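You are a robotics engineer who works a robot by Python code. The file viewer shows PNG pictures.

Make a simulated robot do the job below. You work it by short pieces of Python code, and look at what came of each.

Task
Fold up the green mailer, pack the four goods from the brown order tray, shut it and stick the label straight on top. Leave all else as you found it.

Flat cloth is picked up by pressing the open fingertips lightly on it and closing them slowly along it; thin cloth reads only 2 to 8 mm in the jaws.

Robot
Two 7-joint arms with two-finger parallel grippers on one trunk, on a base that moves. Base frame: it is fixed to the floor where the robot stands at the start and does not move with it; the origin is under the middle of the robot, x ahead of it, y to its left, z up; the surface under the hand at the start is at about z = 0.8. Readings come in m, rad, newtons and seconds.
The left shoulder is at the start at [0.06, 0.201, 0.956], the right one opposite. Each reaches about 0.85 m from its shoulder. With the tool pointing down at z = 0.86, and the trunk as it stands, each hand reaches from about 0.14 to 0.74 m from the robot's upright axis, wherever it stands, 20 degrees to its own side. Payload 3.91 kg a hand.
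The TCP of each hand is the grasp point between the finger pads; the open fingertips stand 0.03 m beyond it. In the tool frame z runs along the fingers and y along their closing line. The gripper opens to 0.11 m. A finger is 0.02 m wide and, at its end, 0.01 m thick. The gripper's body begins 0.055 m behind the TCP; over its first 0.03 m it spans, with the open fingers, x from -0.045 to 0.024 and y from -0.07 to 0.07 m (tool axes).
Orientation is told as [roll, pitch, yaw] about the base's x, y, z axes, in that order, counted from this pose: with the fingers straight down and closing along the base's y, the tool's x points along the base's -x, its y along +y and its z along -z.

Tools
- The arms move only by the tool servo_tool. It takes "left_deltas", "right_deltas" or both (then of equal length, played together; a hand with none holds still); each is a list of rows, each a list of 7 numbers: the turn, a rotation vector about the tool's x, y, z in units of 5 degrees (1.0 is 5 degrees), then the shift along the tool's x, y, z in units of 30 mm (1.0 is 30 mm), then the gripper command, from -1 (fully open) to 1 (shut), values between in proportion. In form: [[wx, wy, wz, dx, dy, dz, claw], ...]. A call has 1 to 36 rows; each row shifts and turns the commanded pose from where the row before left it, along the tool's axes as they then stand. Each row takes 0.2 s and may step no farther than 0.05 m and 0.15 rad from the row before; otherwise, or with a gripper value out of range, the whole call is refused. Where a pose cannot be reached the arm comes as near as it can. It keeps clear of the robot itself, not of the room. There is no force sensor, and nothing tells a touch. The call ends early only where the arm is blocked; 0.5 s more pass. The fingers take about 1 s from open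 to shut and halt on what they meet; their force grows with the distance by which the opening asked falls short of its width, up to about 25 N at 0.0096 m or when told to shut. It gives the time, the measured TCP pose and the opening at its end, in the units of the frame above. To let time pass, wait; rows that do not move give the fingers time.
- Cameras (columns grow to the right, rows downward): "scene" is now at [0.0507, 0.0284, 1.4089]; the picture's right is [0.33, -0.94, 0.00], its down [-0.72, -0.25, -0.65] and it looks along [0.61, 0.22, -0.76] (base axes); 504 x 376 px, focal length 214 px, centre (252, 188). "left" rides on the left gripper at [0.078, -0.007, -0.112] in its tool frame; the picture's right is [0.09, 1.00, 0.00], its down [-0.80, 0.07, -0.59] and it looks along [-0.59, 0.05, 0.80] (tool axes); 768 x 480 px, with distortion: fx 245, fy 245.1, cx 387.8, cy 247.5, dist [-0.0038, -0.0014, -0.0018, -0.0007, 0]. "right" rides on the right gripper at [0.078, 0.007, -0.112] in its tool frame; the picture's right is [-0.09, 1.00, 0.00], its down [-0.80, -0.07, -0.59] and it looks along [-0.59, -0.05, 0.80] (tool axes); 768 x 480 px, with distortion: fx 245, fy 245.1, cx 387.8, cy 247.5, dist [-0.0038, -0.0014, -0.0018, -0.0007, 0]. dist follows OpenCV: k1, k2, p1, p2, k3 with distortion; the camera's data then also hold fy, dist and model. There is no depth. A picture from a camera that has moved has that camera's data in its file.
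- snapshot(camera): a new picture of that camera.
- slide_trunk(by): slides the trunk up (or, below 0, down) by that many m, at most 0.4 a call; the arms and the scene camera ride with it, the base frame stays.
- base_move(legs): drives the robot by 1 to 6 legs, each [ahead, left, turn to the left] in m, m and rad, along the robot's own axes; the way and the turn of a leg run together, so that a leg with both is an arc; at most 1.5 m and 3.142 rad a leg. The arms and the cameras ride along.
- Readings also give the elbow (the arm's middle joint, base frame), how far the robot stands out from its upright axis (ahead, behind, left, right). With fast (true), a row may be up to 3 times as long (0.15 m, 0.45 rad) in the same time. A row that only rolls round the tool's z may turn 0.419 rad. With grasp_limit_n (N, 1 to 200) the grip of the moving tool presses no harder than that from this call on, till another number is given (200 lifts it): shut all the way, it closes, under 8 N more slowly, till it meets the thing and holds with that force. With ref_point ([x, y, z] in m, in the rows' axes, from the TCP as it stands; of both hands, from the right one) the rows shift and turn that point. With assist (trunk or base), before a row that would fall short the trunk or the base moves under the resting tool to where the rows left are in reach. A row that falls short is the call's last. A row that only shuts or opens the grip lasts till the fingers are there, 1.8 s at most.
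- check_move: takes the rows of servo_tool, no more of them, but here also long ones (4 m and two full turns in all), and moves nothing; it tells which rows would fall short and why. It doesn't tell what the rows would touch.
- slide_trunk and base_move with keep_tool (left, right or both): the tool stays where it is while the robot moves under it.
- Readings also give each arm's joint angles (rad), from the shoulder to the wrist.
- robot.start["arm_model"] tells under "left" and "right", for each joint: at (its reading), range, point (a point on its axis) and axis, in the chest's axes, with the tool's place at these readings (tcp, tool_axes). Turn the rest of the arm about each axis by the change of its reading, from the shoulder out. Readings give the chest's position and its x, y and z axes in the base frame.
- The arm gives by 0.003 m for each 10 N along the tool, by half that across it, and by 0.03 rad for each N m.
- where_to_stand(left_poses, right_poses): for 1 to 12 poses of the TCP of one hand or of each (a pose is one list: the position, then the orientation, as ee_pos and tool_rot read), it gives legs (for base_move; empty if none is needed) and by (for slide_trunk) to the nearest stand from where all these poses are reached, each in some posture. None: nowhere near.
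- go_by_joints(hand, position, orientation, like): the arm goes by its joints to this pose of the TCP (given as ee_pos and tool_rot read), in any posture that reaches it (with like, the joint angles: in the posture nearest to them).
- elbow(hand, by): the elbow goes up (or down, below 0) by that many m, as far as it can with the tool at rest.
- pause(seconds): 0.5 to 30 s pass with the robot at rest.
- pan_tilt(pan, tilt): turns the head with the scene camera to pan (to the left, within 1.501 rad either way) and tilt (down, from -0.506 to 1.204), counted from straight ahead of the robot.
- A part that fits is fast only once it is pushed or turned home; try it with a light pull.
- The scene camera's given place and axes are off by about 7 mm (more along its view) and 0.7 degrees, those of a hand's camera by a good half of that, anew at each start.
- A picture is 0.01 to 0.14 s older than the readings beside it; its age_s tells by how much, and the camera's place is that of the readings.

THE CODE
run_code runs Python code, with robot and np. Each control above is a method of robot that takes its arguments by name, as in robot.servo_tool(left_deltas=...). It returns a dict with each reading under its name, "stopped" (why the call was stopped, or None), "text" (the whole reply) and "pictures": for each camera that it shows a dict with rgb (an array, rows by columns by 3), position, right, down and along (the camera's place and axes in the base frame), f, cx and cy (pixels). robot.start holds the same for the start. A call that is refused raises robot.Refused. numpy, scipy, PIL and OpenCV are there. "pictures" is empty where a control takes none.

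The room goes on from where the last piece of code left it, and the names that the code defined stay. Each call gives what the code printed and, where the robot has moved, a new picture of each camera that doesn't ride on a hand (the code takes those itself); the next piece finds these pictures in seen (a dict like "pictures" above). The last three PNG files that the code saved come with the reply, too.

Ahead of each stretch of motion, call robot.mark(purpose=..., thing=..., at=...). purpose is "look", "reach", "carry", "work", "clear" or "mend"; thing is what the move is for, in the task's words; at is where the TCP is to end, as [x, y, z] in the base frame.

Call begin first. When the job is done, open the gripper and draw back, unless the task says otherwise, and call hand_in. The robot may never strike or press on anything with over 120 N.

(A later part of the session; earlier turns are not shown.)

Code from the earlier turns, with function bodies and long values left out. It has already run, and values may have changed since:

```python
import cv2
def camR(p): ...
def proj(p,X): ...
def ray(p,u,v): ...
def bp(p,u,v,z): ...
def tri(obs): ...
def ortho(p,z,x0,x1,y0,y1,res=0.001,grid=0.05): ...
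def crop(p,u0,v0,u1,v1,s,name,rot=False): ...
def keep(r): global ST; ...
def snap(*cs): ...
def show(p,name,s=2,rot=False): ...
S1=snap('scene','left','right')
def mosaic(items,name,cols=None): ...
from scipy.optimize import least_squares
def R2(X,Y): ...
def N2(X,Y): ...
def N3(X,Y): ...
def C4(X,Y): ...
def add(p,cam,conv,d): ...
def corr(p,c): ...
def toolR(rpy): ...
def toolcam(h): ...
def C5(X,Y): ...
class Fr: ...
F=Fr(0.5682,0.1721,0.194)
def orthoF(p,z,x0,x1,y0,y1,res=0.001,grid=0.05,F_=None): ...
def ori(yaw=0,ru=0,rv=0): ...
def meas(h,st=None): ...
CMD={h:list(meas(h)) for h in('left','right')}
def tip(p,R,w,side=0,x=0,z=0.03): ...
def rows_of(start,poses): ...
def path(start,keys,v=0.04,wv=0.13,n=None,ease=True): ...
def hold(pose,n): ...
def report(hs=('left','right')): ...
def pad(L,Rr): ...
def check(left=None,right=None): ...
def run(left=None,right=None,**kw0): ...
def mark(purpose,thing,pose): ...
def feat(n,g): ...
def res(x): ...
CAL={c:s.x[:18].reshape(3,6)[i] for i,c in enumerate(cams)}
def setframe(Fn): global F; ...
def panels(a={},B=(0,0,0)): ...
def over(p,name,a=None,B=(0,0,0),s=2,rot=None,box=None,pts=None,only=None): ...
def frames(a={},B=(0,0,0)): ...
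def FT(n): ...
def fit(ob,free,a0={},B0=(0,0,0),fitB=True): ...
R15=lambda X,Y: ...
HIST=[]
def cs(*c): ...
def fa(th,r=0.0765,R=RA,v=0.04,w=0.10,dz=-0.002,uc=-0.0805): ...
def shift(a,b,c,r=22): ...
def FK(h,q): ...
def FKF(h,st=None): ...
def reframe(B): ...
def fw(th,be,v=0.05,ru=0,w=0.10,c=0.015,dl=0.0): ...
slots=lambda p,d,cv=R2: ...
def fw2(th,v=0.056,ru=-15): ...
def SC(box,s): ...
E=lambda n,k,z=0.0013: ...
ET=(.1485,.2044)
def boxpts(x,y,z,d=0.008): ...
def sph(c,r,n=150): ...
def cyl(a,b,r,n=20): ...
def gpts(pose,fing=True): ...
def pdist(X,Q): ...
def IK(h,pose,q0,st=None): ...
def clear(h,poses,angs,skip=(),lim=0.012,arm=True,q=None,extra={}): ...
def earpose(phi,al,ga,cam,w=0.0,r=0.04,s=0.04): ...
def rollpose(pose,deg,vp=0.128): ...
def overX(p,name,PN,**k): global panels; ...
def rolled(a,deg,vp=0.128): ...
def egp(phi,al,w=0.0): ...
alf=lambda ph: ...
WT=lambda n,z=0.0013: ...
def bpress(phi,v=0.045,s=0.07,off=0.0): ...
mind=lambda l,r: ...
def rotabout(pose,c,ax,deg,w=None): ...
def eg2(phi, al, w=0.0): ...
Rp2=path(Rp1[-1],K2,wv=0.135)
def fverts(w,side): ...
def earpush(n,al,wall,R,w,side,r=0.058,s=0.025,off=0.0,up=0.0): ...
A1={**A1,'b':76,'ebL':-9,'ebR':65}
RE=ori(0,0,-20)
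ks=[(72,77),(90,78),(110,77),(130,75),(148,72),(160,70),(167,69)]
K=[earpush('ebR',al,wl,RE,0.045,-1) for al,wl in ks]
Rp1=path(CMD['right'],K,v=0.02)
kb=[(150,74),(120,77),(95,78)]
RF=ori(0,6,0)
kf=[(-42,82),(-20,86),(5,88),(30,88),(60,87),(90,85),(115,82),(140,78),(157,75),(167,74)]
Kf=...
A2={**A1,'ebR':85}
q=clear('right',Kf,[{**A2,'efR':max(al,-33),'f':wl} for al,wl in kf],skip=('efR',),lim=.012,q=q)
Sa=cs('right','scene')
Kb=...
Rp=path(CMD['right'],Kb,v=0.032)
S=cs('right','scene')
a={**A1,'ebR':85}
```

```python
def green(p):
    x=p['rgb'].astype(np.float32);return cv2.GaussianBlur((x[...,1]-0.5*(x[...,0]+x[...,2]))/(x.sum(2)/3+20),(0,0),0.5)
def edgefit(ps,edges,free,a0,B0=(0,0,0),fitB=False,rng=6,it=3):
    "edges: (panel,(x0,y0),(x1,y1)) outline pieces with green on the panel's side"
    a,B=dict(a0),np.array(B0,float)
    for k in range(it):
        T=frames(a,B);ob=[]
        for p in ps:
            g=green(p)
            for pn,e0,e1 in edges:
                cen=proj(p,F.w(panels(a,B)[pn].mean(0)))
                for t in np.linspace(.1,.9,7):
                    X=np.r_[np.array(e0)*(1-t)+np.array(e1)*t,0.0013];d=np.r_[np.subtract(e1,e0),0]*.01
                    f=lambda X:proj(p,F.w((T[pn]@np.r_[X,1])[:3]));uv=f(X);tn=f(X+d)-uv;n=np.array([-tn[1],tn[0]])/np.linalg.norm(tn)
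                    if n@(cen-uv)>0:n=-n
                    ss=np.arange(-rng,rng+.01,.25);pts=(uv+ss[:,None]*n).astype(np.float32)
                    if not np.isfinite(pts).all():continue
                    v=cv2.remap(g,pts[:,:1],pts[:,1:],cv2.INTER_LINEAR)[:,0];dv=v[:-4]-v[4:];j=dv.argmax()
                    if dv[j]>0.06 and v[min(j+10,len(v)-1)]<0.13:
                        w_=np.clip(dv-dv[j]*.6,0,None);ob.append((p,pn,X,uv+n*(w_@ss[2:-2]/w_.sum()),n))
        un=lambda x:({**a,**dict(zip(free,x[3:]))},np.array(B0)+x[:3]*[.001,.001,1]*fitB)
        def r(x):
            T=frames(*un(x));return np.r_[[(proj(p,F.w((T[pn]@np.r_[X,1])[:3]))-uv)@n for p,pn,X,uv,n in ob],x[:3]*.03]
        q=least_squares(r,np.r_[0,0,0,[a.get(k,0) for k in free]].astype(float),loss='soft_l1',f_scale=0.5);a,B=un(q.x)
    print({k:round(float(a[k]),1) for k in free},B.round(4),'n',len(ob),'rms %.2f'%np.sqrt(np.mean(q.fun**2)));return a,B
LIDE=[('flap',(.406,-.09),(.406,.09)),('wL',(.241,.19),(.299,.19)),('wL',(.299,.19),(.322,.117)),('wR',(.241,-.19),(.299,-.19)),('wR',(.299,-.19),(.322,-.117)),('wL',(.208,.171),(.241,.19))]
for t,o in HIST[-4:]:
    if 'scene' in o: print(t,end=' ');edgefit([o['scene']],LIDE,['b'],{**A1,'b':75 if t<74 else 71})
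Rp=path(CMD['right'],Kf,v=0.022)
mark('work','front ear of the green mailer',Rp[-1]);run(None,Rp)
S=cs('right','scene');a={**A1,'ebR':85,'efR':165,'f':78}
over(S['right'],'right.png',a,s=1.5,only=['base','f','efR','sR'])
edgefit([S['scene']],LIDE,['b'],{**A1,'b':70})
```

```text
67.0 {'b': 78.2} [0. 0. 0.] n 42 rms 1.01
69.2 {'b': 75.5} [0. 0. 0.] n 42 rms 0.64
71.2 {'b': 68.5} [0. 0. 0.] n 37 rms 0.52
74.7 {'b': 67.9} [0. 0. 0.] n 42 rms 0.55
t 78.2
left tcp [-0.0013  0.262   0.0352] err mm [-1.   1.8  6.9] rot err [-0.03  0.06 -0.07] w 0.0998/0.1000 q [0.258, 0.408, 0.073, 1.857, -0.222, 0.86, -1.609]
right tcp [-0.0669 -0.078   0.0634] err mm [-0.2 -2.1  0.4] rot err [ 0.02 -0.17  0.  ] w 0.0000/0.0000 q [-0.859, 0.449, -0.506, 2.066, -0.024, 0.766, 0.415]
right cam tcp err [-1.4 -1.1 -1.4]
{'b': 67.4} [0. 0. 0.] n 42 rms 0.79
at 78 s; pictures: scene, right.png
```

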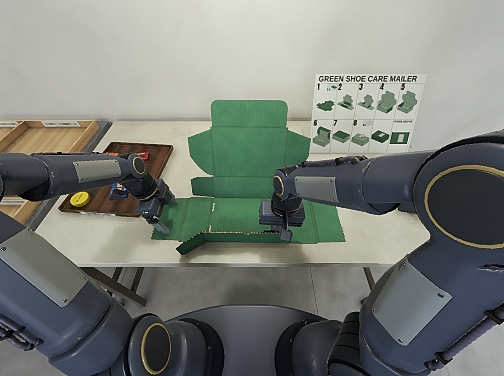

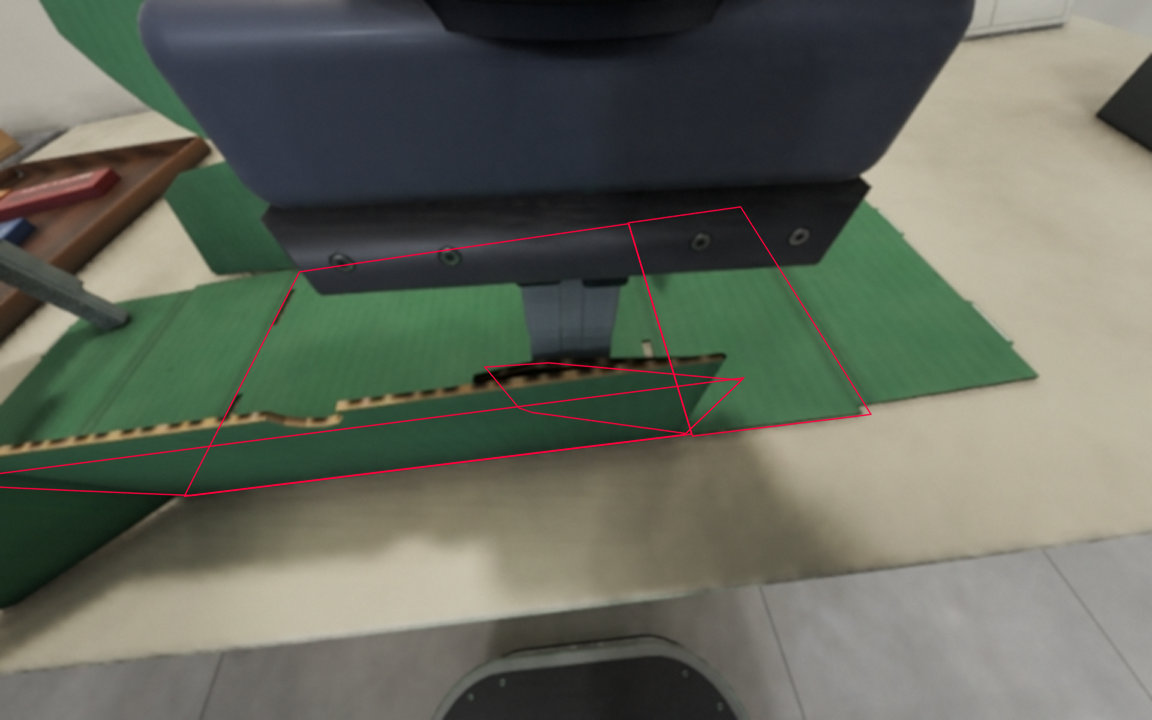

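```python
A1={**A1,'b':67.3,'ebR':85,'efR':90,'f':85}
Kb=[earpush('efR',al,84,RF,0.0,0,s=s_,up=0.04,r=.056) for al,s_ in((150,.03),(122,.042),(98,.06))]
Gb=earpose(67.3,86,76,-1,0.034,r=0.048,s=0.036)
Gup=(Gb[0]-Gb[1][:,2]*0.062,Gb[1],0.034)
Kb+=[tip([-0.012,-0.148,0.098],ori(0,3,2),0.015,0),Gup]
Rp=path(CMD['right'],Kb,v=0.028)
clear('right',Rp[2:]+[Gb],A1,lim=.008)
mark('reach','back ear of the green mailer',Gb);run(None,Rp)
S=cs('right','scene')
over(S['right'],'right.png',A1,s=2,only=['base','f','efR','sR','ebR','b']);over(S['scene'],'scene.png',A1,s=5,box=(120,70,380,280))
```

```text
0 [-0.033 -0.111  0.08 ] q [-0.72  0.43 -0.48  1.96 -0.06  0.86  0.32] | f-/efR -0
1 [-0.033 -0.13   0.095] q [-0.66  0.36 -0.44  1.95 -0.11  0.92  0.32] | f+/efR -1, f-/efR 1
2 [-0.025 -0.144  0.115] q [-0.62  0.34 -0.4   1.89 -0.15  1.02  0.33] | f+/efR 4
3 [-0.008 -0.15   0.129] q [-0.57  0.37 -0.36  1.79 -0.17  1.12  0.32] | 
4 [ 0.01  -0.149  0.136] q [-0.51  0.42 -0.31  1.69 -0.17  1.2   0.29] | 
5 [ 0.029 -0.145  0.141] q [-0.47  0.48 -0.27  1.58 -0.17  1.27  0.27] | 
6 [ 0.049 -0.138  0.143] q [-0.43  0.55 -0.23  1.47 -0.17  1.34  0.26] | 
7 [ 0.067 -0.129  0.144] q [-0.4   0.62 -0.2   1.36 -0.17  1.4   0.25] | 
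8 [ 0.058 -0.128  0.083] q [-0.36  0.67 -0.18  1.5  -0.19  1.22  0.27] | 
t 81.3
left tcp [-0.0013  0.262   0.0352] err mm [-1.   1.8  6.9] rot err [ 0.08  0.06 -0.07] w 0.0998/0.1000 q [0.258, 0.405, 0.073, 1.859, -0.222, 0.86, -1.609]
right tcp [ 0.0642 -0.1297  0.1426] err mm [-3.  -0.3 -1.3] rot err [0.04 0.12 0.08] w 0.0341/0.0340 q [-0.607, 0.656, -0.527, 1.374, 0.012, 1.388, 0.11]
right cam tcp err [-1.3 -1.6 -2.1]
at 81 s; pictures: scene, right.png, scene.png
```

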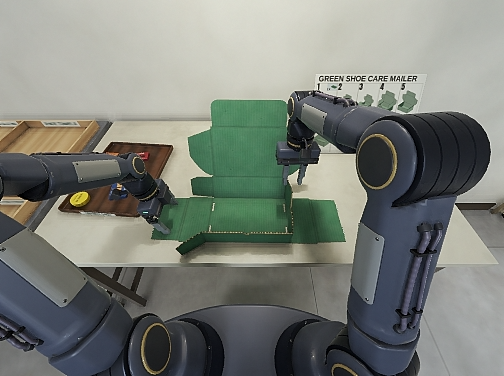

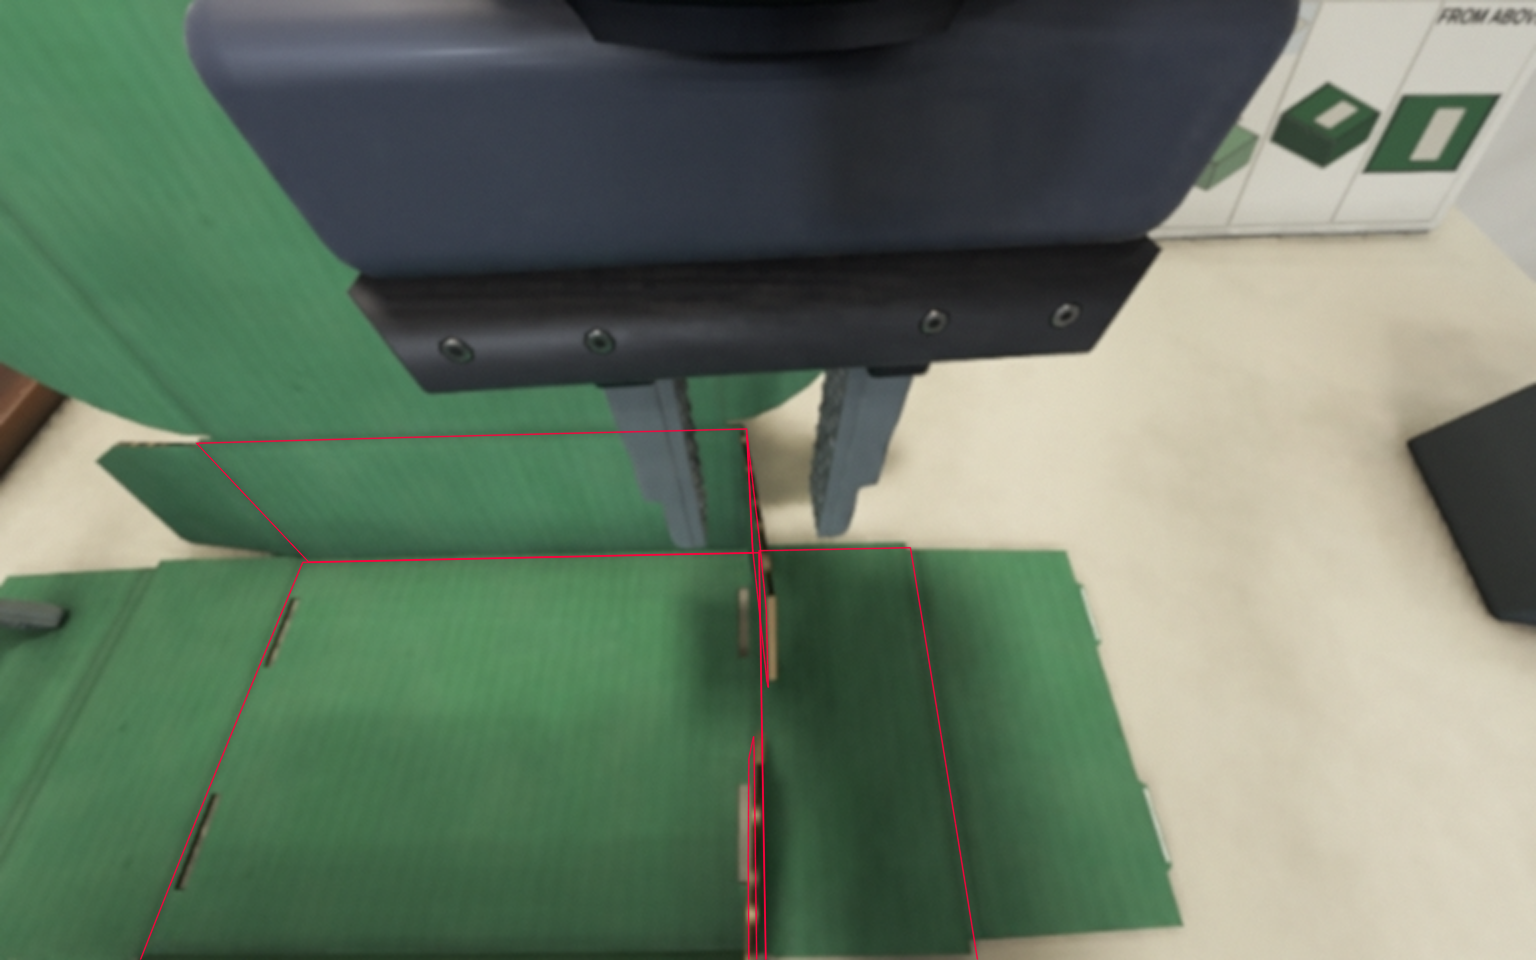

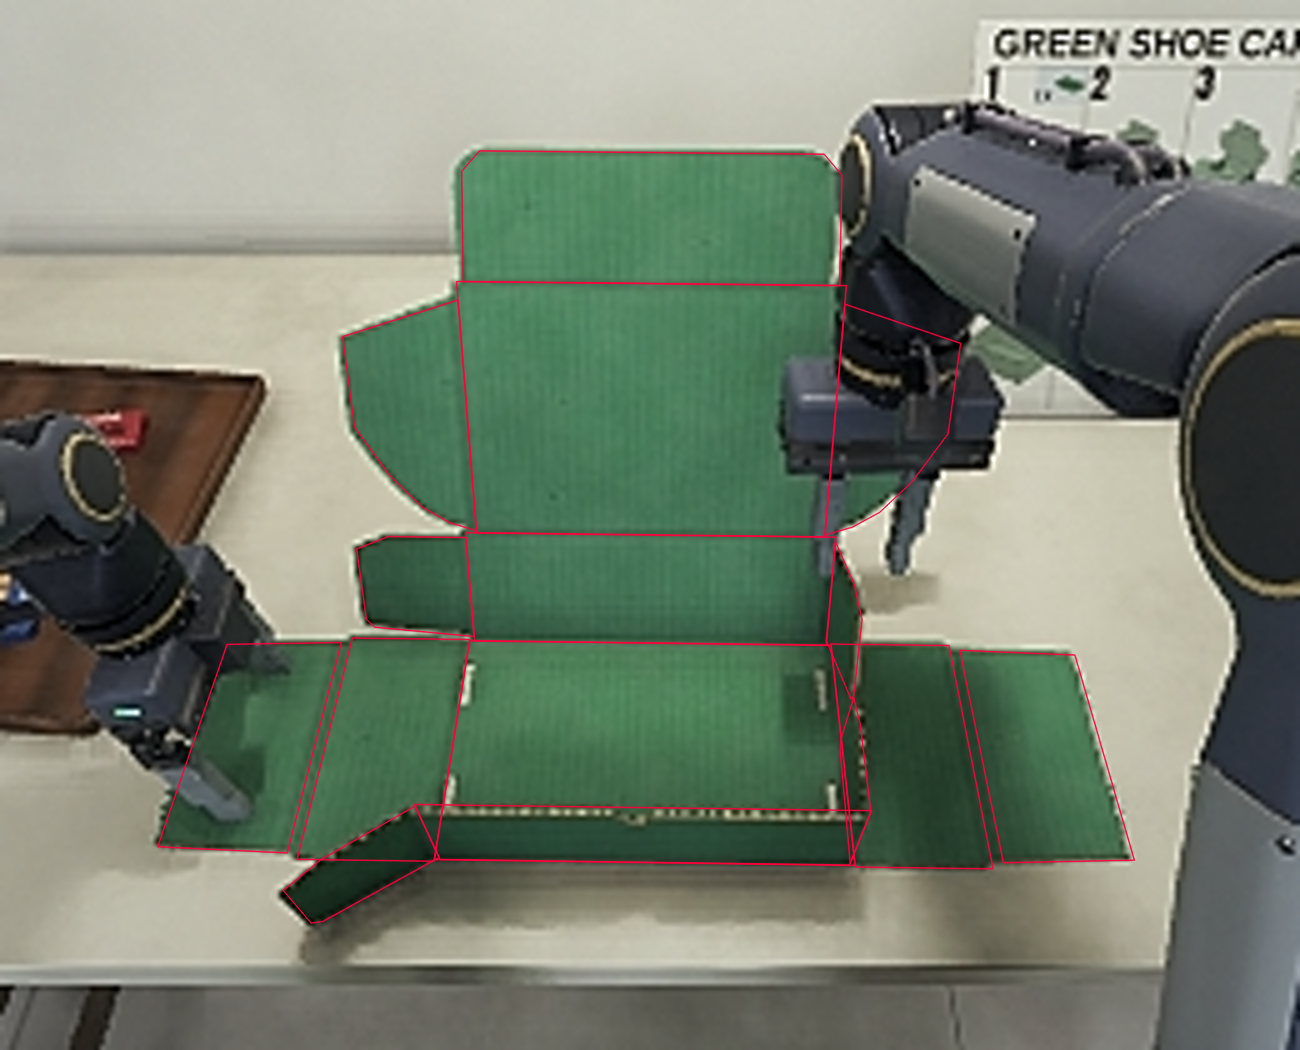

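```python
CMD['right'][0]=CMD['right'][0]+[-.0008,-.0012,-.0003]
Gb=earpose(67.3,84,76,-1,0.034,r=0.048,s=0.036)
Rp=path(CMD['right'],[(Gb[0],Gb[1],0.022)],v=0.025)+[(Gb[0],Gb[1],0.0)]
Gend=earpose(90,90,76,-1,0.0,r=0.048,s=0.036)
Rp+=path(Rp[-1],[earpose(78,87,76,-1,0.0,r=0.048,s=0.036),Gend],wv=0.11)
Rhold=(Gend[0]-[0,0,0.005],Gend[1],0.0);Rp+=[Rhold]
mark('work','back wall of the green mailer',Rhold);run(None,Rp)
S=cs('right','scene');A1={**A1,'b':90,'ebR':90,'efR':87,'f':82}
edgefit([S['scene']],[e for e in LIDE if e[0]!='wR'],['b'],A1)
over(S['right'],'right.png',A1,s=1.5,only=['base','f','efR','sR','ebR','b']);over(S['scene'],'scene.png',A1,s=5,box=(120,70,380,280))
LF=ori(0,-6,0)
kfl=[(-42,82),(-20,85),(5,87),(30,87),(60,87),(90,85),(115,83),(140,80),(157,78),(166,77)]
KfL=[earpush('efL',al,wl,LF,0.0,0,s=0.045 if i==0 else (.035 if i==1 else .026),up=0.04,r=.056) for i,(al,wl) in enumerate(kfl)]
c=CMD['left']
Ka=[(c[0]+[-0.004,0.003,0.035],c[1],0.085),tip([-0.075,0.235,0.075],ori(-55,-9,0),0.04,0),tip([-0.135,0.185,0.103],ori(-20,-6,0),0.0,0),tip([-0.146,0.155,0.085],ori(-4,-6,0),0.0,0)]
Lp=path(c,Ka+KfL[:1],v=0.032);print(len(Lp))
q=clear('left',Lp,A1,lim=.01)
print(mind(KfL[-1],Rhold))
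```

```text
t 84.8
left tcp [-0.0008  0.2625  0.0347] err mm [-0.5  2.3  6.4] rot err [-0.15  0.05 -0.01] w 0.0998/0.1000 q [0.258, 0.41, 0.075, 1.855, -0.22, 0.86, -1.609]
right tcp [ 0.0283 -0.1241  0.0654] err mm [0.1 0.4 4. ] rot err [ 0.45 -1.07  0.57] w 0.0023/0.0000 q [-0.834, 0.536, -0.649, 1.953, -0.148, 0.581, 0.356]
right cam tcp err [-2.4 -0.4 -0.3]
{'b': 90.4} [0. 0. 0.] n 28 rms 0.78
17
0 [-0.002  0.262  0.049] q [ 0.25  0.38  0.07  1.84 -0.21  0.91 -1.62] | 
1 [-0.005  0.263  0.065] q [ 0.23  0.35  0.06  1.83 -0.2   0.95 -1.6 ] | 
2 [-0.012  0.262  0.075] q [ 0.2   0.31  0.04  1.85 -0.2   0.96 -1.5 ] | 
3 [-0.024  0.259  0.084] q [ 0.17  0.27  0.03  1.89 -0.2   0.97 -1.38] | 
4 [-0.039  0.254  0.091] q [ 0.14  0.21  0.02  1.94 -0.21  0.98 -1.25] | 
5 [-0.057  0.248  0.097] q [ 0.12  0.16  0.01  1.99 -0.22  0.98 -1.1 ] | 
6 [-0.073  0.241  0.104] q [ 0.09  0.11  0.01  2.04 -0.23  1.   -0.94] | 
7 [-0.087  0.233  0.111] q [ 0.06  0.06  0.02  2.08 -0.24  1.01 -0.77] | 
8 [-0.101  0.223  0.119] q [ 0.03  0.01  0.04  2.12 -0.25  1.03 -0.59] | 
9 [-0.115  0.212  0.126] q [-0.   -0.04  0.07  2.15 -0.25  1.06 -0.41] | 
10 [-0.126  0.2    0.131] q [-0.04 -0.07  0.09  2.18 -0.26  1.08 -0.23] | 
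11 [-0.135  0.189  0.133] q [-0.07 -0.08  0.12  2.2  -0.26  1.09 -0.05] | 
12 [-0.141  0.175  0.13 ] q [-0.11 -0.07  0.14  2.22 -0.26  1.07  0.12] | 
13 [-0.145  0.162  0.121] q [-0.14 -0.05  0.15  2.25 -0.26  1.03  0.28] | 
14 [-0.146  0.157  0.111] q [-0.16 -0.03  0.13  2.27 -0.28  0.99  0.39] | 
15 [-0.145  0.155  0.091] q [-0.16  0.02  0.11  2.31 -0.3   0.91  0.44] | 
16 [-0.143  0.155  0.068] q [-0.16  0.08  0.08  2.34 -0.34  0.81  0.48] | f+/efL 7
0.072
at 85 s; pictures: scene, right.png, scene.png
```

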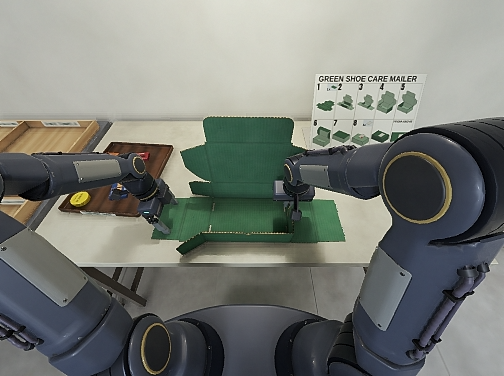

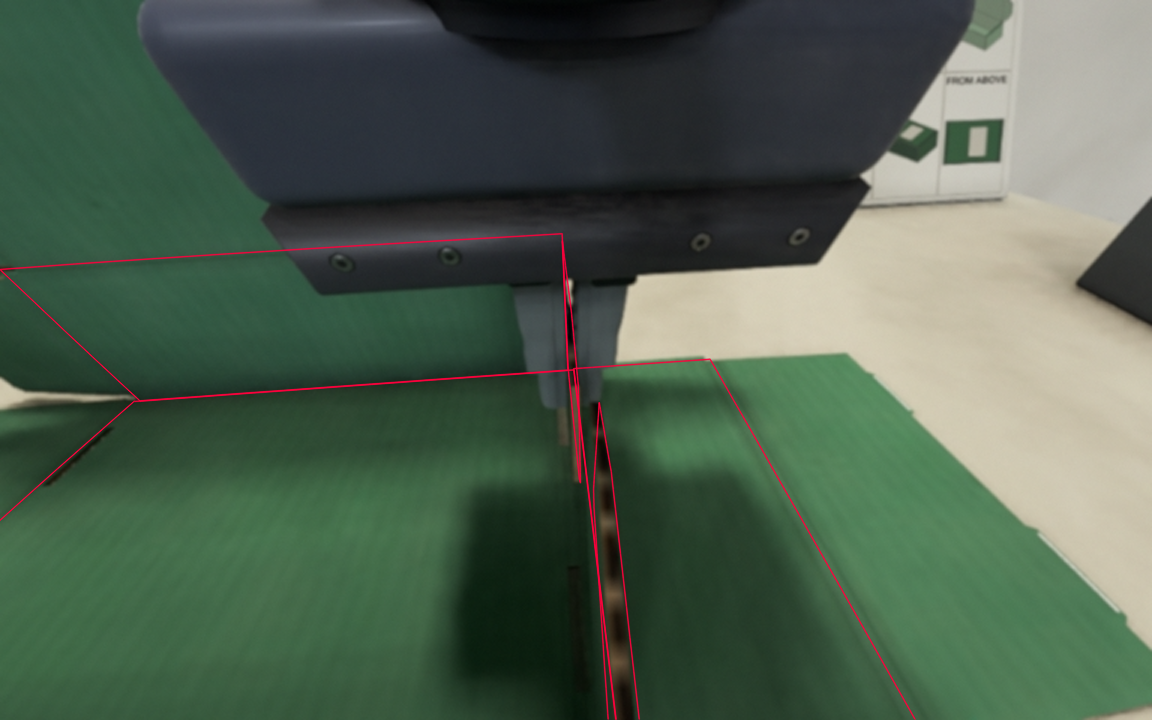

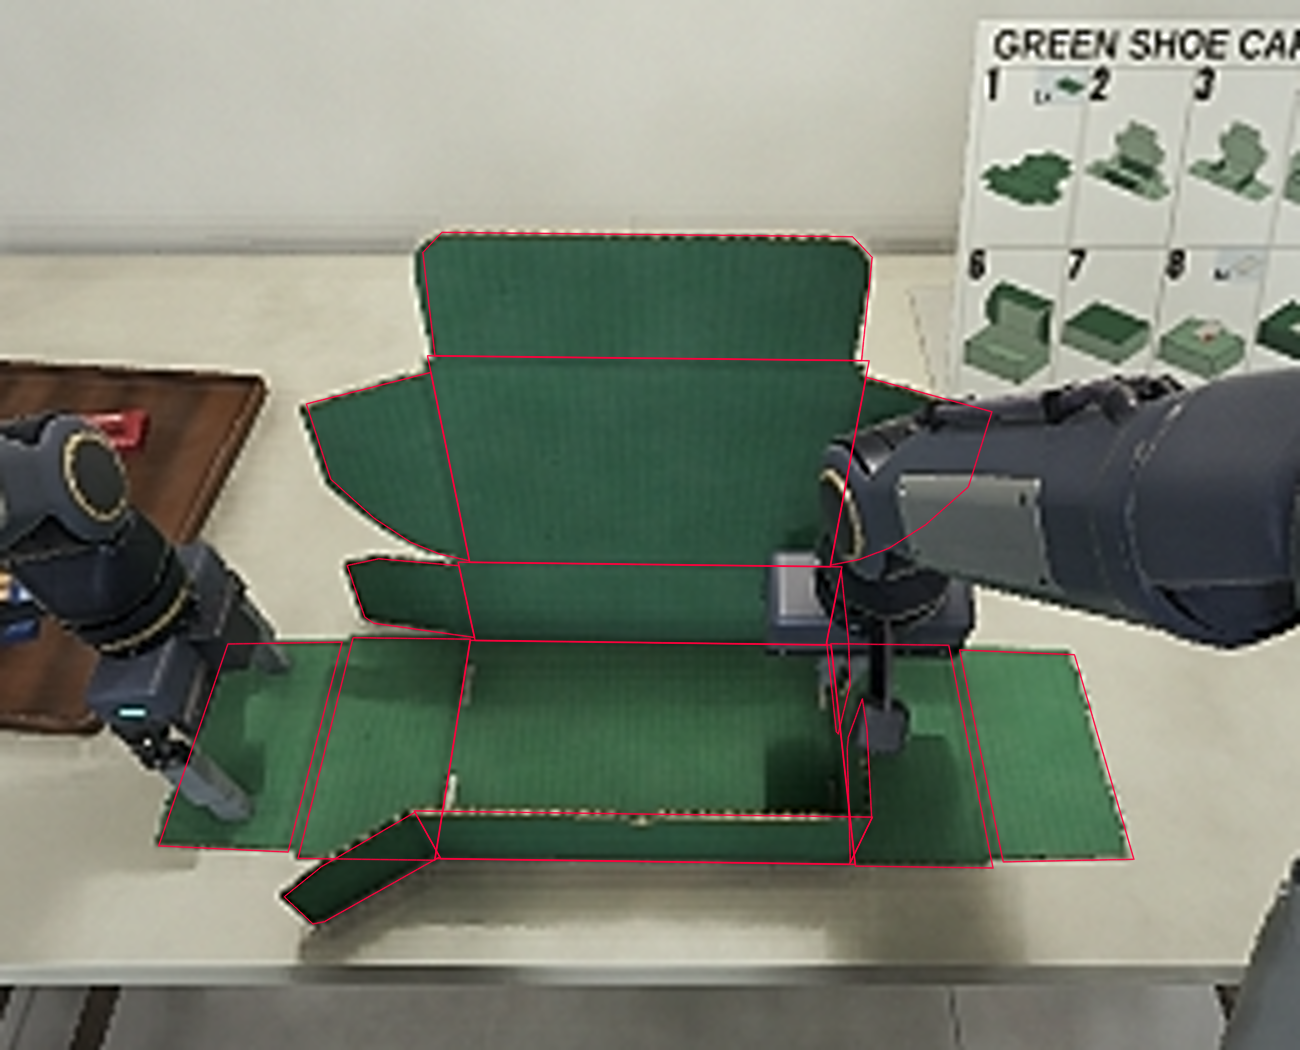

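```python
G92=earpose(92.5,90,76,-1,0.0,r=0.048,s=0.036);Rhold=(G92[0]-[0,0,0.006],G92[1],0.0)
Lp=path(CMD['left'],Ka+KfL[:1],v=0.032);Lp+=path(Lp[-1],KfL[1:],v=0.022)
mark('work','front ear of the green mailer',Lp[-1]);run(Lp,path(CMD['right'],[Rhold],n=2))
S=cs('left','right','scene')
a={**A1,'efL':168,'f':80}
over(S['left'],'left.png',a,s=1.5,only=['base','f','efL','sL','iL']);over(S['right'],'right.png',a,s=1.5,only=['base','f','efR','sR','ebR','b','iR'])
```

```text
t 91.3
left tcp [-0.0626  0.0768  0.0613] err mm [ 1.3  0.4 -1. ] rot err [ 0.1  -0.06  0.06] w 0.0002/0.0000 q [-0.234, 0.405, 0.206, 2.056, -0.415, 0.838, 0.721]
right tcp [ 0.0273 -0.1229  0.0641] err mm [1.9 1.6 6.2] rot err [ 0.27  0.06 -0.03] w 0.0023/0.0000 q [-0.86, 0.534, -0.672, 1.976, -0.164, 0.548, 0.386]
left cam tcp err [ 1.   1.2 -1.3]
right cam tcp err [ 0.8 -0.1  5. ]
at 91 s; pictures: scene, left.png, right.png
```

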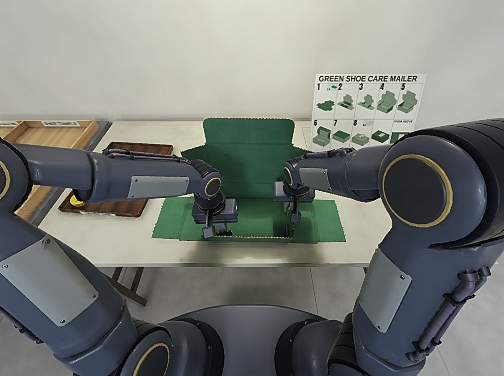

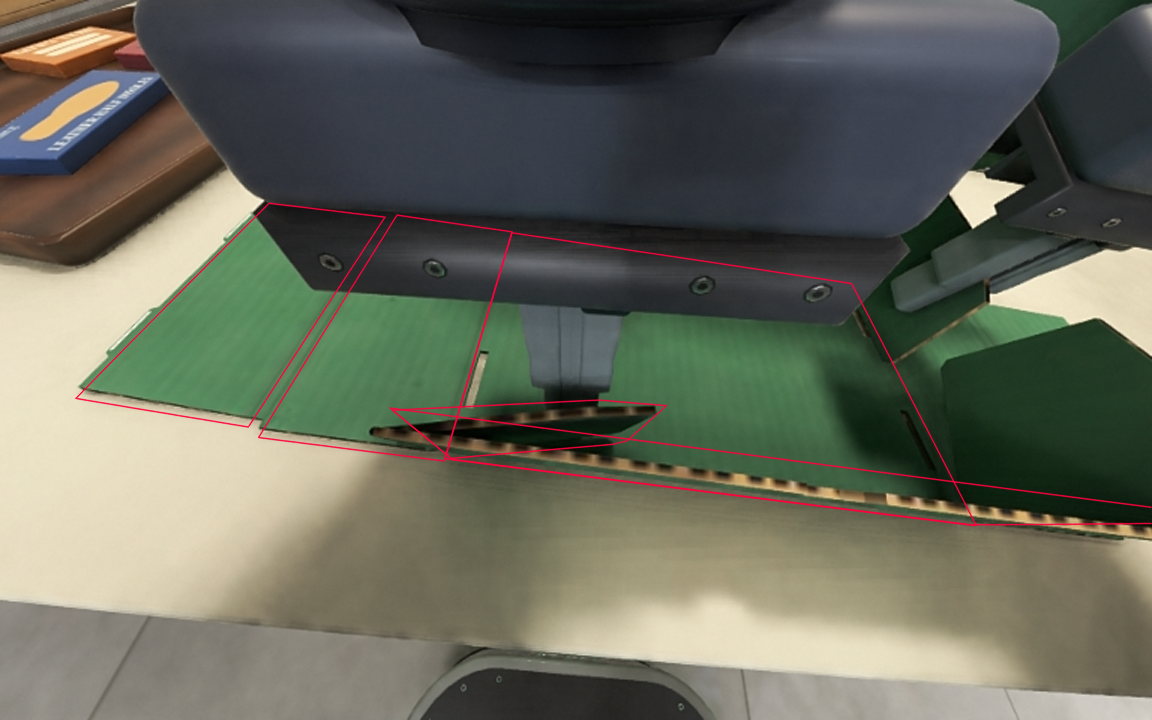

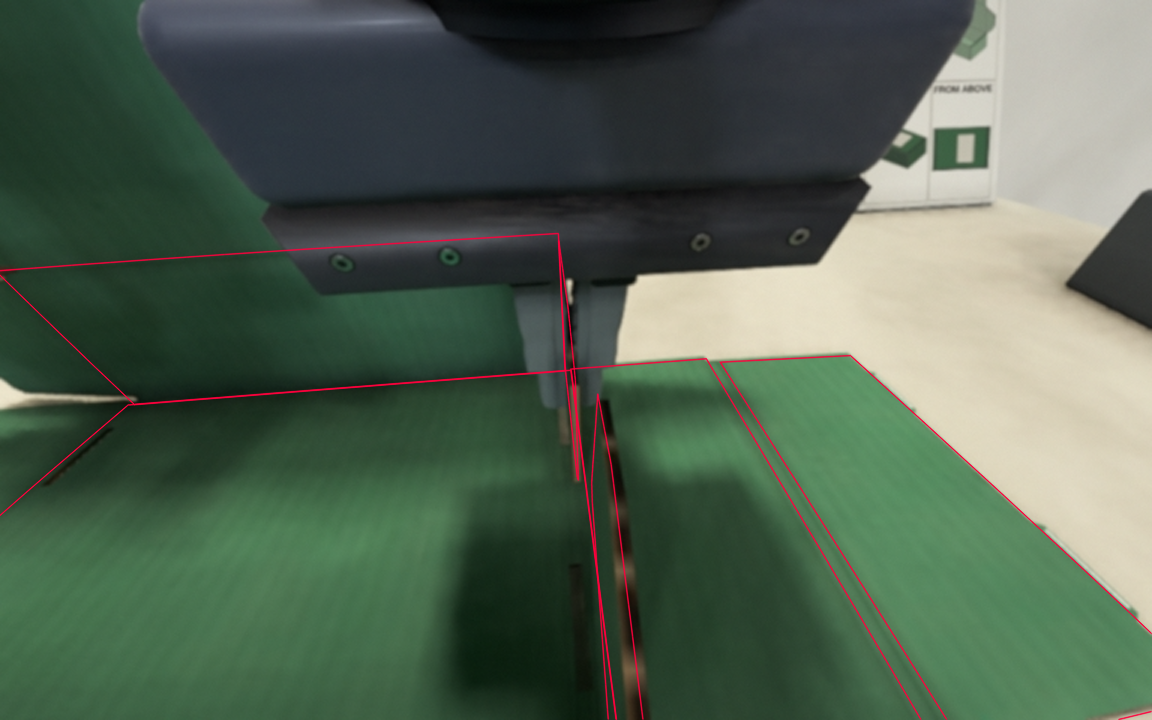

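```python
A1={**A1,'b':92,'efL':85,'f':78}
Kb=[earpush('efL',al,78,LF,0.0,0,s=s_,up=0.04,r=.056) for al,s_ in((148,.03),(120,.04),(95,.052))]
Kb+=[tip([-0.01,0.165,0.062],ori(0,-20,0),0,0),tip([0.04,0.215,0.05],ori(0,-42,0),0,0),tip([0.095,0.226,0.04],ori(0,-48,0),0,0),tip([0.112,0.205,0.034],ori(0,-48,0),0,0)]
kb=[(-18,-48,0),(5,-46,0),(28,-40,-5),(52,-28,-12),(78,-14,-18),(104,-4,-20),(130,0,-20),(152,0,-20),(163,0,-20),(167,0,-20)]
KbL=[earpush('ebL',al,92,ori(0,ru,rv),0.0,0,s=0.028,r=.056,up=0.03) for al,ru,rv in kb]
Lp=path(CMD['left'],Kb+KbL[:1],v=0.032,wv=0.135)
q=clear('left',Lp[3:],A1,lim=.012)
q=clear('left',KbL,[{**A1,'ebL':max(k[0],-9)} for k in kb],skip=('ebL',),lim=.012,q=q)
Lp+=path(Lp[-1],KbL[1:],v=0.022,wv=0.135);print(len(Lp),mind(KbL[-1],Rhold));check(Lp)
```

```text
0 [-0.037  0.143  0.094] q [-0.06  0.3   0.16  1.97 -0.3   0.94  0.4 ] | f+/efL 6, f-/efL -1
1 [-0.022  0.162  0.092] q [ 0.05  0.31  0.15  1.93 -0.16  0.93  0.18] | f-/efL 12
2 [-0.005  0.182  0.089] q [ 0.17  0.34  0.15  1.86 -0.01  0.95 -0.03] | 
3 [0.009 0.204 0.084] q [ 0.29  0.39  0.16  1.79  0.12  1.   -0.23] | 
4 [0.025 0.224 0.077] q [ 0.39  0.46  0.16  1.69  0.23  1.08 -0.38] | 
5 [0.045 0.237 0.071] q [ 0.45  0.55  0.16  1.59  0.31  1.16 -0.47] | 
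6 [0.072 0.245 0.065] q [ 0.46  0.64  0.15  1.46  0.35  1.22 -0.48] | 
7 [0.096 0.248 0.06 ] q [ 0.45  0.73  0.15  1.34  0.38  1.28 -0.49] | 
8 [0.111 0.231 0.055] q [ 0.4   0.77  0.13  1.31  0.39  1.26 -0.46] | f+/ebL 6, f-/ebL 4
9 [0.116 0.212 0.052] q [ 0.36  0.78  0.12  1.31  0.4   1.23 -0.45] | f+/ebL 10, f-/ebL 10
10 [0.118 0.194 0.051] q [ 0.33  0.78  0.12  1.33  0.42  1.19 -0.44] | 
0 [0.118 0.194 0.051] q [ 0.32  0.78  0.1   1.33  0.43  1.2  -0.44] | 
1 [0.089 0.203 0.05 ] q [ 0.33  0.7   0.08  1.46  0.42  1.15 -0.48] | 
2 [0.066 0.2   0.052] q [ 0.29  0.58  0.06  1.65  0.4   0.96 -0.48] | rail/wL 2
3 [0.041 0.184 0.054] q [ 0.13  0.43 -0.01  1.88  0.28  0.67 -0.34] | rail/wL 10
4 [0.021 0.156 0.055] q [-0.29  0.37 -0.25  2.05 -0.06  0.43  0.09] | 
5 [0.015 0.125 0.055] q [-0.69  0.45 -0.51  2.08 -0.33  0.41  0.48] | f+/efL 12
6 [0.02  0.1   0.056] q [-0.79  0.52 -0.53  2.03 -0.41  0.46  0.63] | 
7 [0.034 0.082 0.056] q [-0.77  0.57 -0.47  1.96 -0.42  0.49  0.67] | 
8 [0.043 0.075 0.056] q [-0.74  0.59 -0.43  1.92 -0.44  0.51  0.69] | rail/lid 11
9 [0.047 0.073 0.057] q [-0.71  0.59 -0.4   1.91 -0.46  0.52  0.71] | rail/lid 7, rail/wL 11
27 0.057
27 rows every row is in reach
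at 91 s; pictures: scene
```

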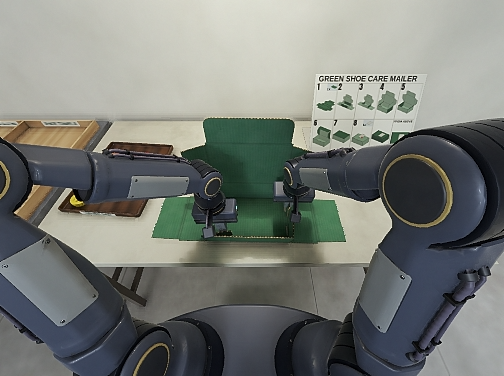

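```python
kb=[(-18,-48,0),(5,-48,0),(28,-46,-8),(52,-36,-15),(78,-18,-20),(104,-5,-23),(130,0,-24),(152,0,-24),(162,0,-24),(166,0,-24)]
KbL=[earpush('ebL',al,92,ori(0,ru,rv),0.0,0,s=0.028,r=.056,up=0.03) for al,ru,rv in kb]
Kb[-1]=tip([0.115,0.208,0.034],ori(0,-48,0),0,0);Kb[-2]=tip([0.097,0.229,0.04],ori(0,-48,0),0,0)
clear('left',KbL,[{**A1,'ebL':max(k[0],-9)} for k in kb],skip=('ebL',),lim=.012,arm=False)
Lp=path(CMD['left'],Kb+KbL[:1],v=0.032,wv=0.135);Lp+=path(Lp[-1],KbL[1:],v=0.022,wv=0.135)
mark('work','back ear of the green mailer',Lp[-1]);run(Lp)
S=cs('left','right','scene')
a={**A1,'ebL':166}
over(S['left'],'left.png',a,s=2,only=['base','f','efL','sL','iL','ebL','b']);over(S['scene'],'scene.png',a,s=5,box=(120,100,380,280))
```

```text
0 [0.118 0.194 0.051]  | 
1 [0.089 0.204 0.05 ]  | 
2 [0.064 0.202 0.049]  | rail/wL 12
3 [0.039 0.187 0.051]  | 
4 [0.02  0.157 0.054]  | 
5 [0.014 0.125 0.055]  | rail/efL 10, f+/efL 8, f-/efL 9
6 [0.018 0.099 0.055]  | rail/efL 10
7 [0.032 0.082 0.055]  | 
8 [0.041 0.075 0.056]  | 
9 [0.044 0.073 0.056]  | 
t 97.3
left tcp [0.0459 0.0726 0.0559] err mm [ 1.4 -0.6  0.1] rot err [ 0.1  -0.01 -0.01] w 0.0002/0.0000 q [-0.777, 0.581, -0.452, 1.967, -0.562, 0.433, 0.826]
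right tcp [ 0.0264 -0.1257  0.0636] err mm [ 0.9 -1.2  5.7] rot err [ 0.22 -0.57 -0.28] w 0.0023/0.0000 q [-0.869, 0.534, -0.682, 1.988, -0.171, 0.527, 0.396]
left cam tcp err [ 1.8 -0.6 -1.8]
right cam tcp err [0.6 0.5 4.7]
at 97 s; pictures: scene, left.png, scene.png
```

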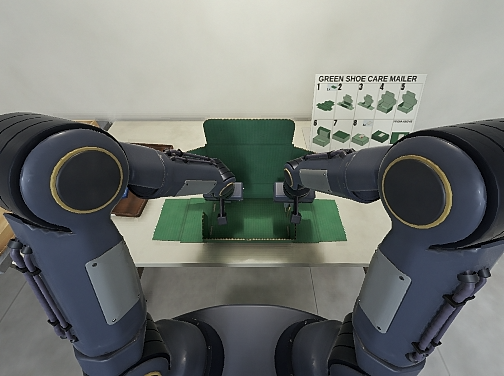

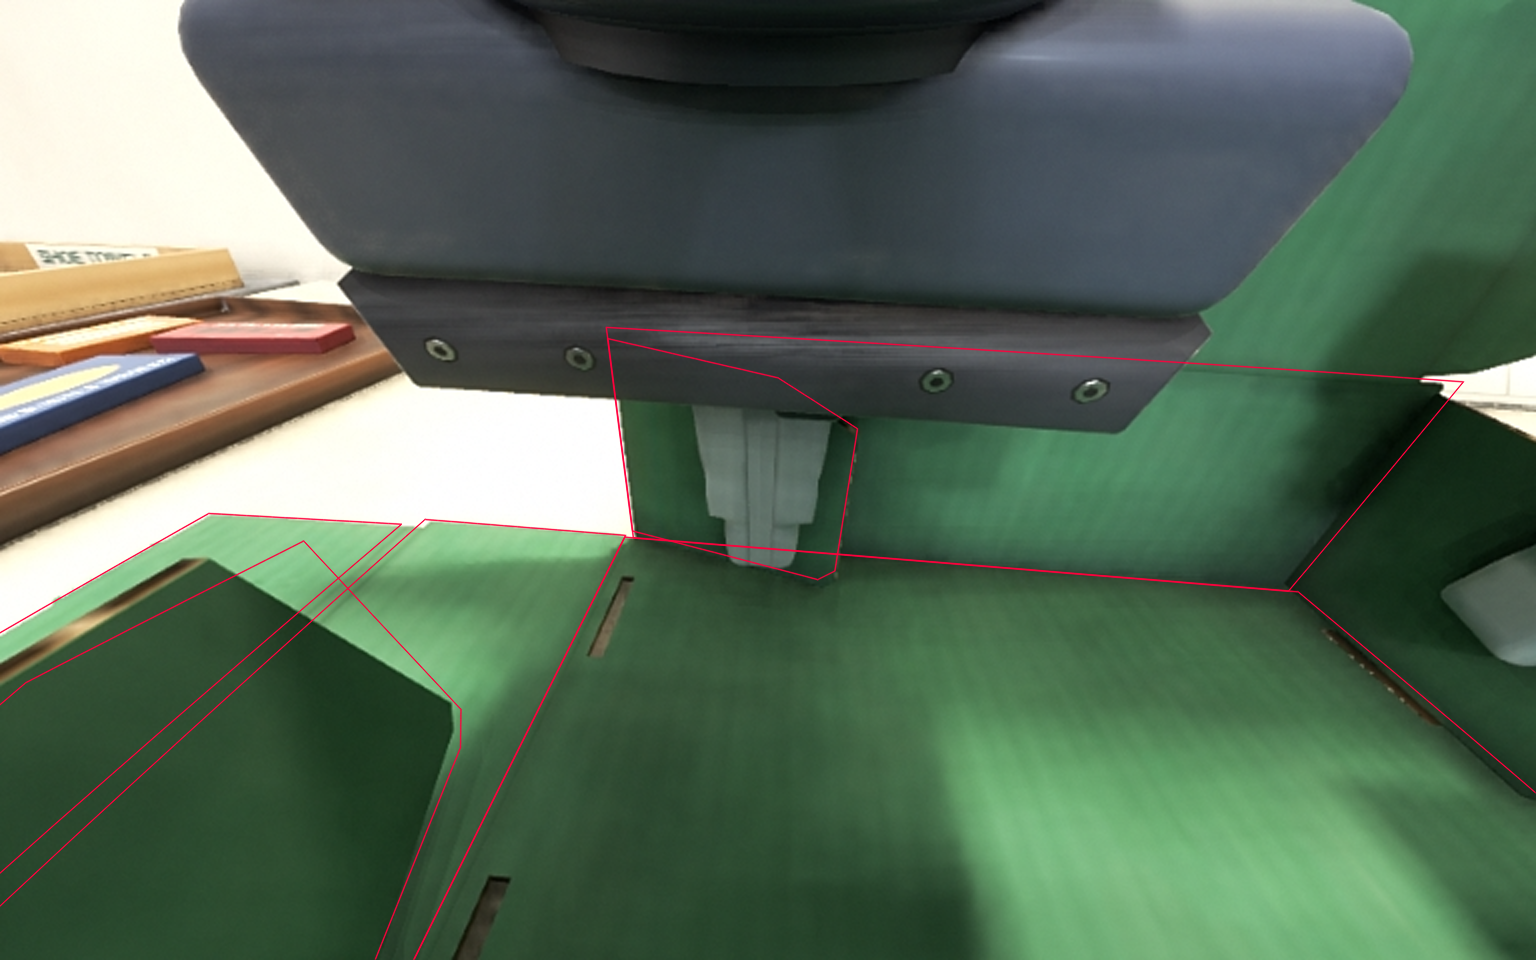

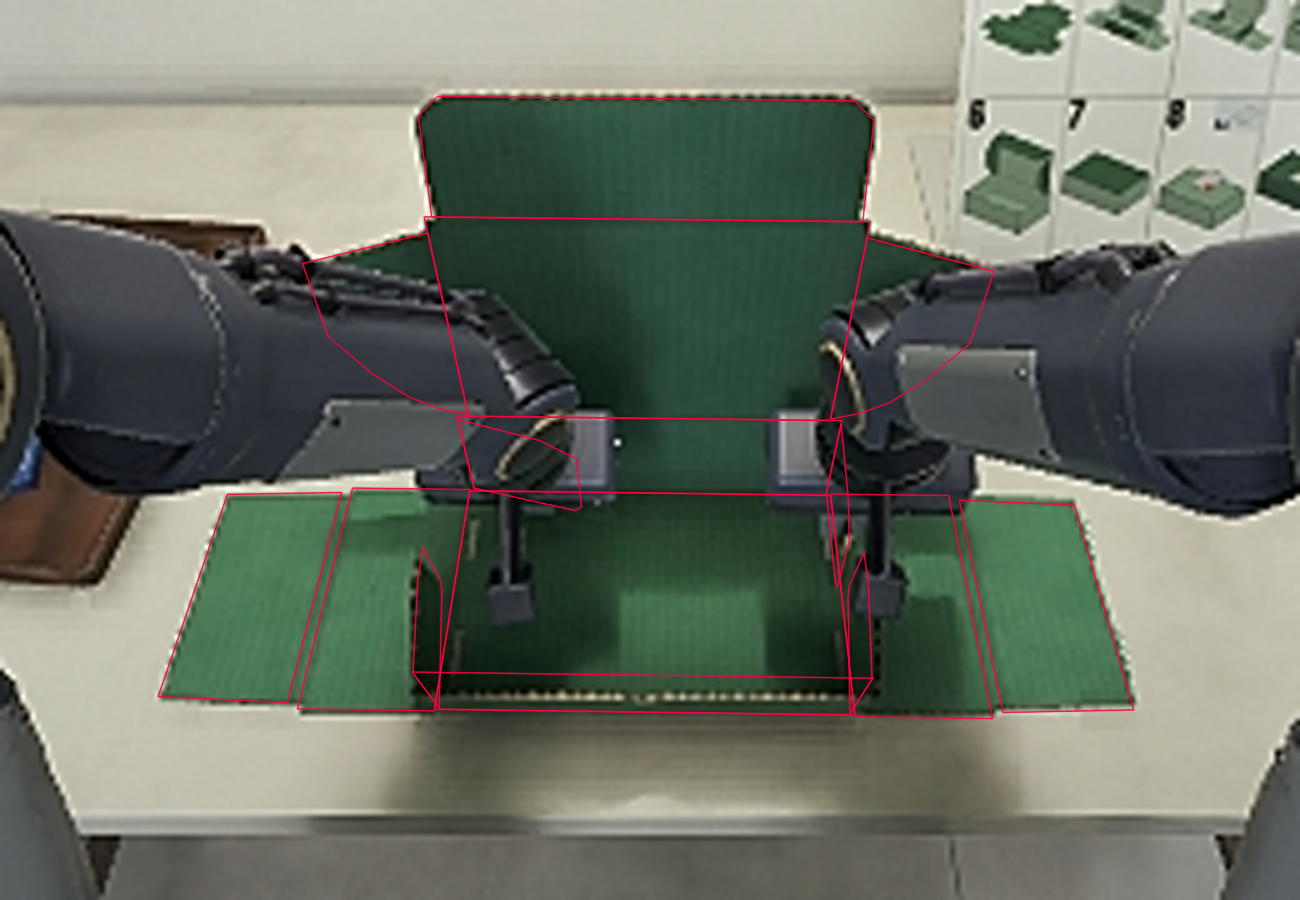

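```python
cv=SC((120,100),5)
a,B=fit([(S['left'],E('efL',ET),R2(198,559)),(S['left'],E('efL',(.093,.2044)),R2(450,703))]+slots(S['left'],dict(sLB0=(595,657),sLB1=(627,577),sLF1=(499,877)))+[(S['scene'],('f',[-.166,.12,.0013]),cv(422,692))],['f','efL'],{**A1,'f':70})
A1={**A1,'f':a['f'],'efL':a['efL'],'ebL':86}
def eartop(wl,r,al=None):
    T=frames({'f':wl,'efL':al or A1['efL']})['efL'];return (T@[-(0.164-(r/0.0555)*0.004),0.1245+r,0.0013,1])[:3]
RV=ori(0,0,-4)
Kb=[earpush('ebL',al,92,ori(0,0,rv),0.0,0,s=s_,r=.056) for al,s_,rv in((150,.032,-23),(122,.048,-19),(98,.072,-14))]
t0=eartop(A1['f'],0.05);print(t0,eartop(91,.045))
Kb+=[tip([0.0,0.14,0.099],ori(0,0,-9),0,0),tip([t0[0]+0.012,t0[1]+0.001,0.103],RV,0,0),tip(t0+[-0.002,0,0.005],RV,0,0)]
Lp=path(CMD['left'],Kb,v=0.028)
Kp=[tip(eartop(wl,0.049)+[-0.002,0,dz],RV,0,0) for wl,dz in((A1['f']+2,0.0005),(78,0.0),(84,0),(89,0),(92,0.0003))]
clear('left',Lp,A1,lim=.008,arm=False)
mark('work','front wall of the green mailer',Kp[-1]);run(Lp+Kp)
S=cs('left','scene');a={**A1,'f':90}
over(S['left'],'left.png',a,s=1.5,only=['base','f','efL','sL','iL','ebL','b'])
p=corr(S1['left'],CAL['left']);print('tray',[F.l(bp(p,*R2(*c),0.82)).round(3) for c in((742,722),(797,415),(175,612))])
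```

```text
{'f': 69.4, 'efL': 85.5} B [ 0.002  -0.0031  1.0374] res [ 0.   0.7 -0.   1.4  0.5  1.  -0.4  1.4 -0.  -2.7  1.1  0.7]
[-0.0638931   0.12845095  0.09081545] [-0.03729923  0.12805586  0.07776209]
0 [0.032 0.082 0.059]  | 
1 [0.021 0.095 0.067]  | 
2 [0.017 0.112 0.08 ]  | f+/ebL 1
3 [0.017 0.128 0.099]  | f+/ebL -1, f-/ebL -1
4 [0.006 0.138 0.121]  | 
5 [-0.013  0.139  0.13 ]  | 
6 [-0.035  0.133  0.132]  | 
7 [-0.054  0.129  0.133]  | 
8 [-0.068  0.128  0.126]  | f+/efL 3, f-/efL 3
t 100.4
left tcp [-0.0358  0.13    0.1088] err mm [0.3 1.6 2.1] rot err [ 0.   -0.07  0.17] w 0.0002/0.0000 q [-0.614, 0.304, -0.309, 1.97, -0.326, 0.948, 0.497]
right tcp [ 0.0264 -0.1257  0.0636] err mm [ 0.9 -1.2  5.7] rot err [ 0.22 -0.57 -0.28] w 0.0023/0.0000 q [-0.869, 0.534, -0.682, 1.986, -0.169, 0.529, 0.396]
left cam tcp err [0.9 1.9 0.9]
tray [array([0.001, 0.364, 0.02 ]), array([0.172, 0.351, 0.02 ]), array([0.02 , 0.634, 0.02 ])]
at 100 s; pictures: scene, left.png
```

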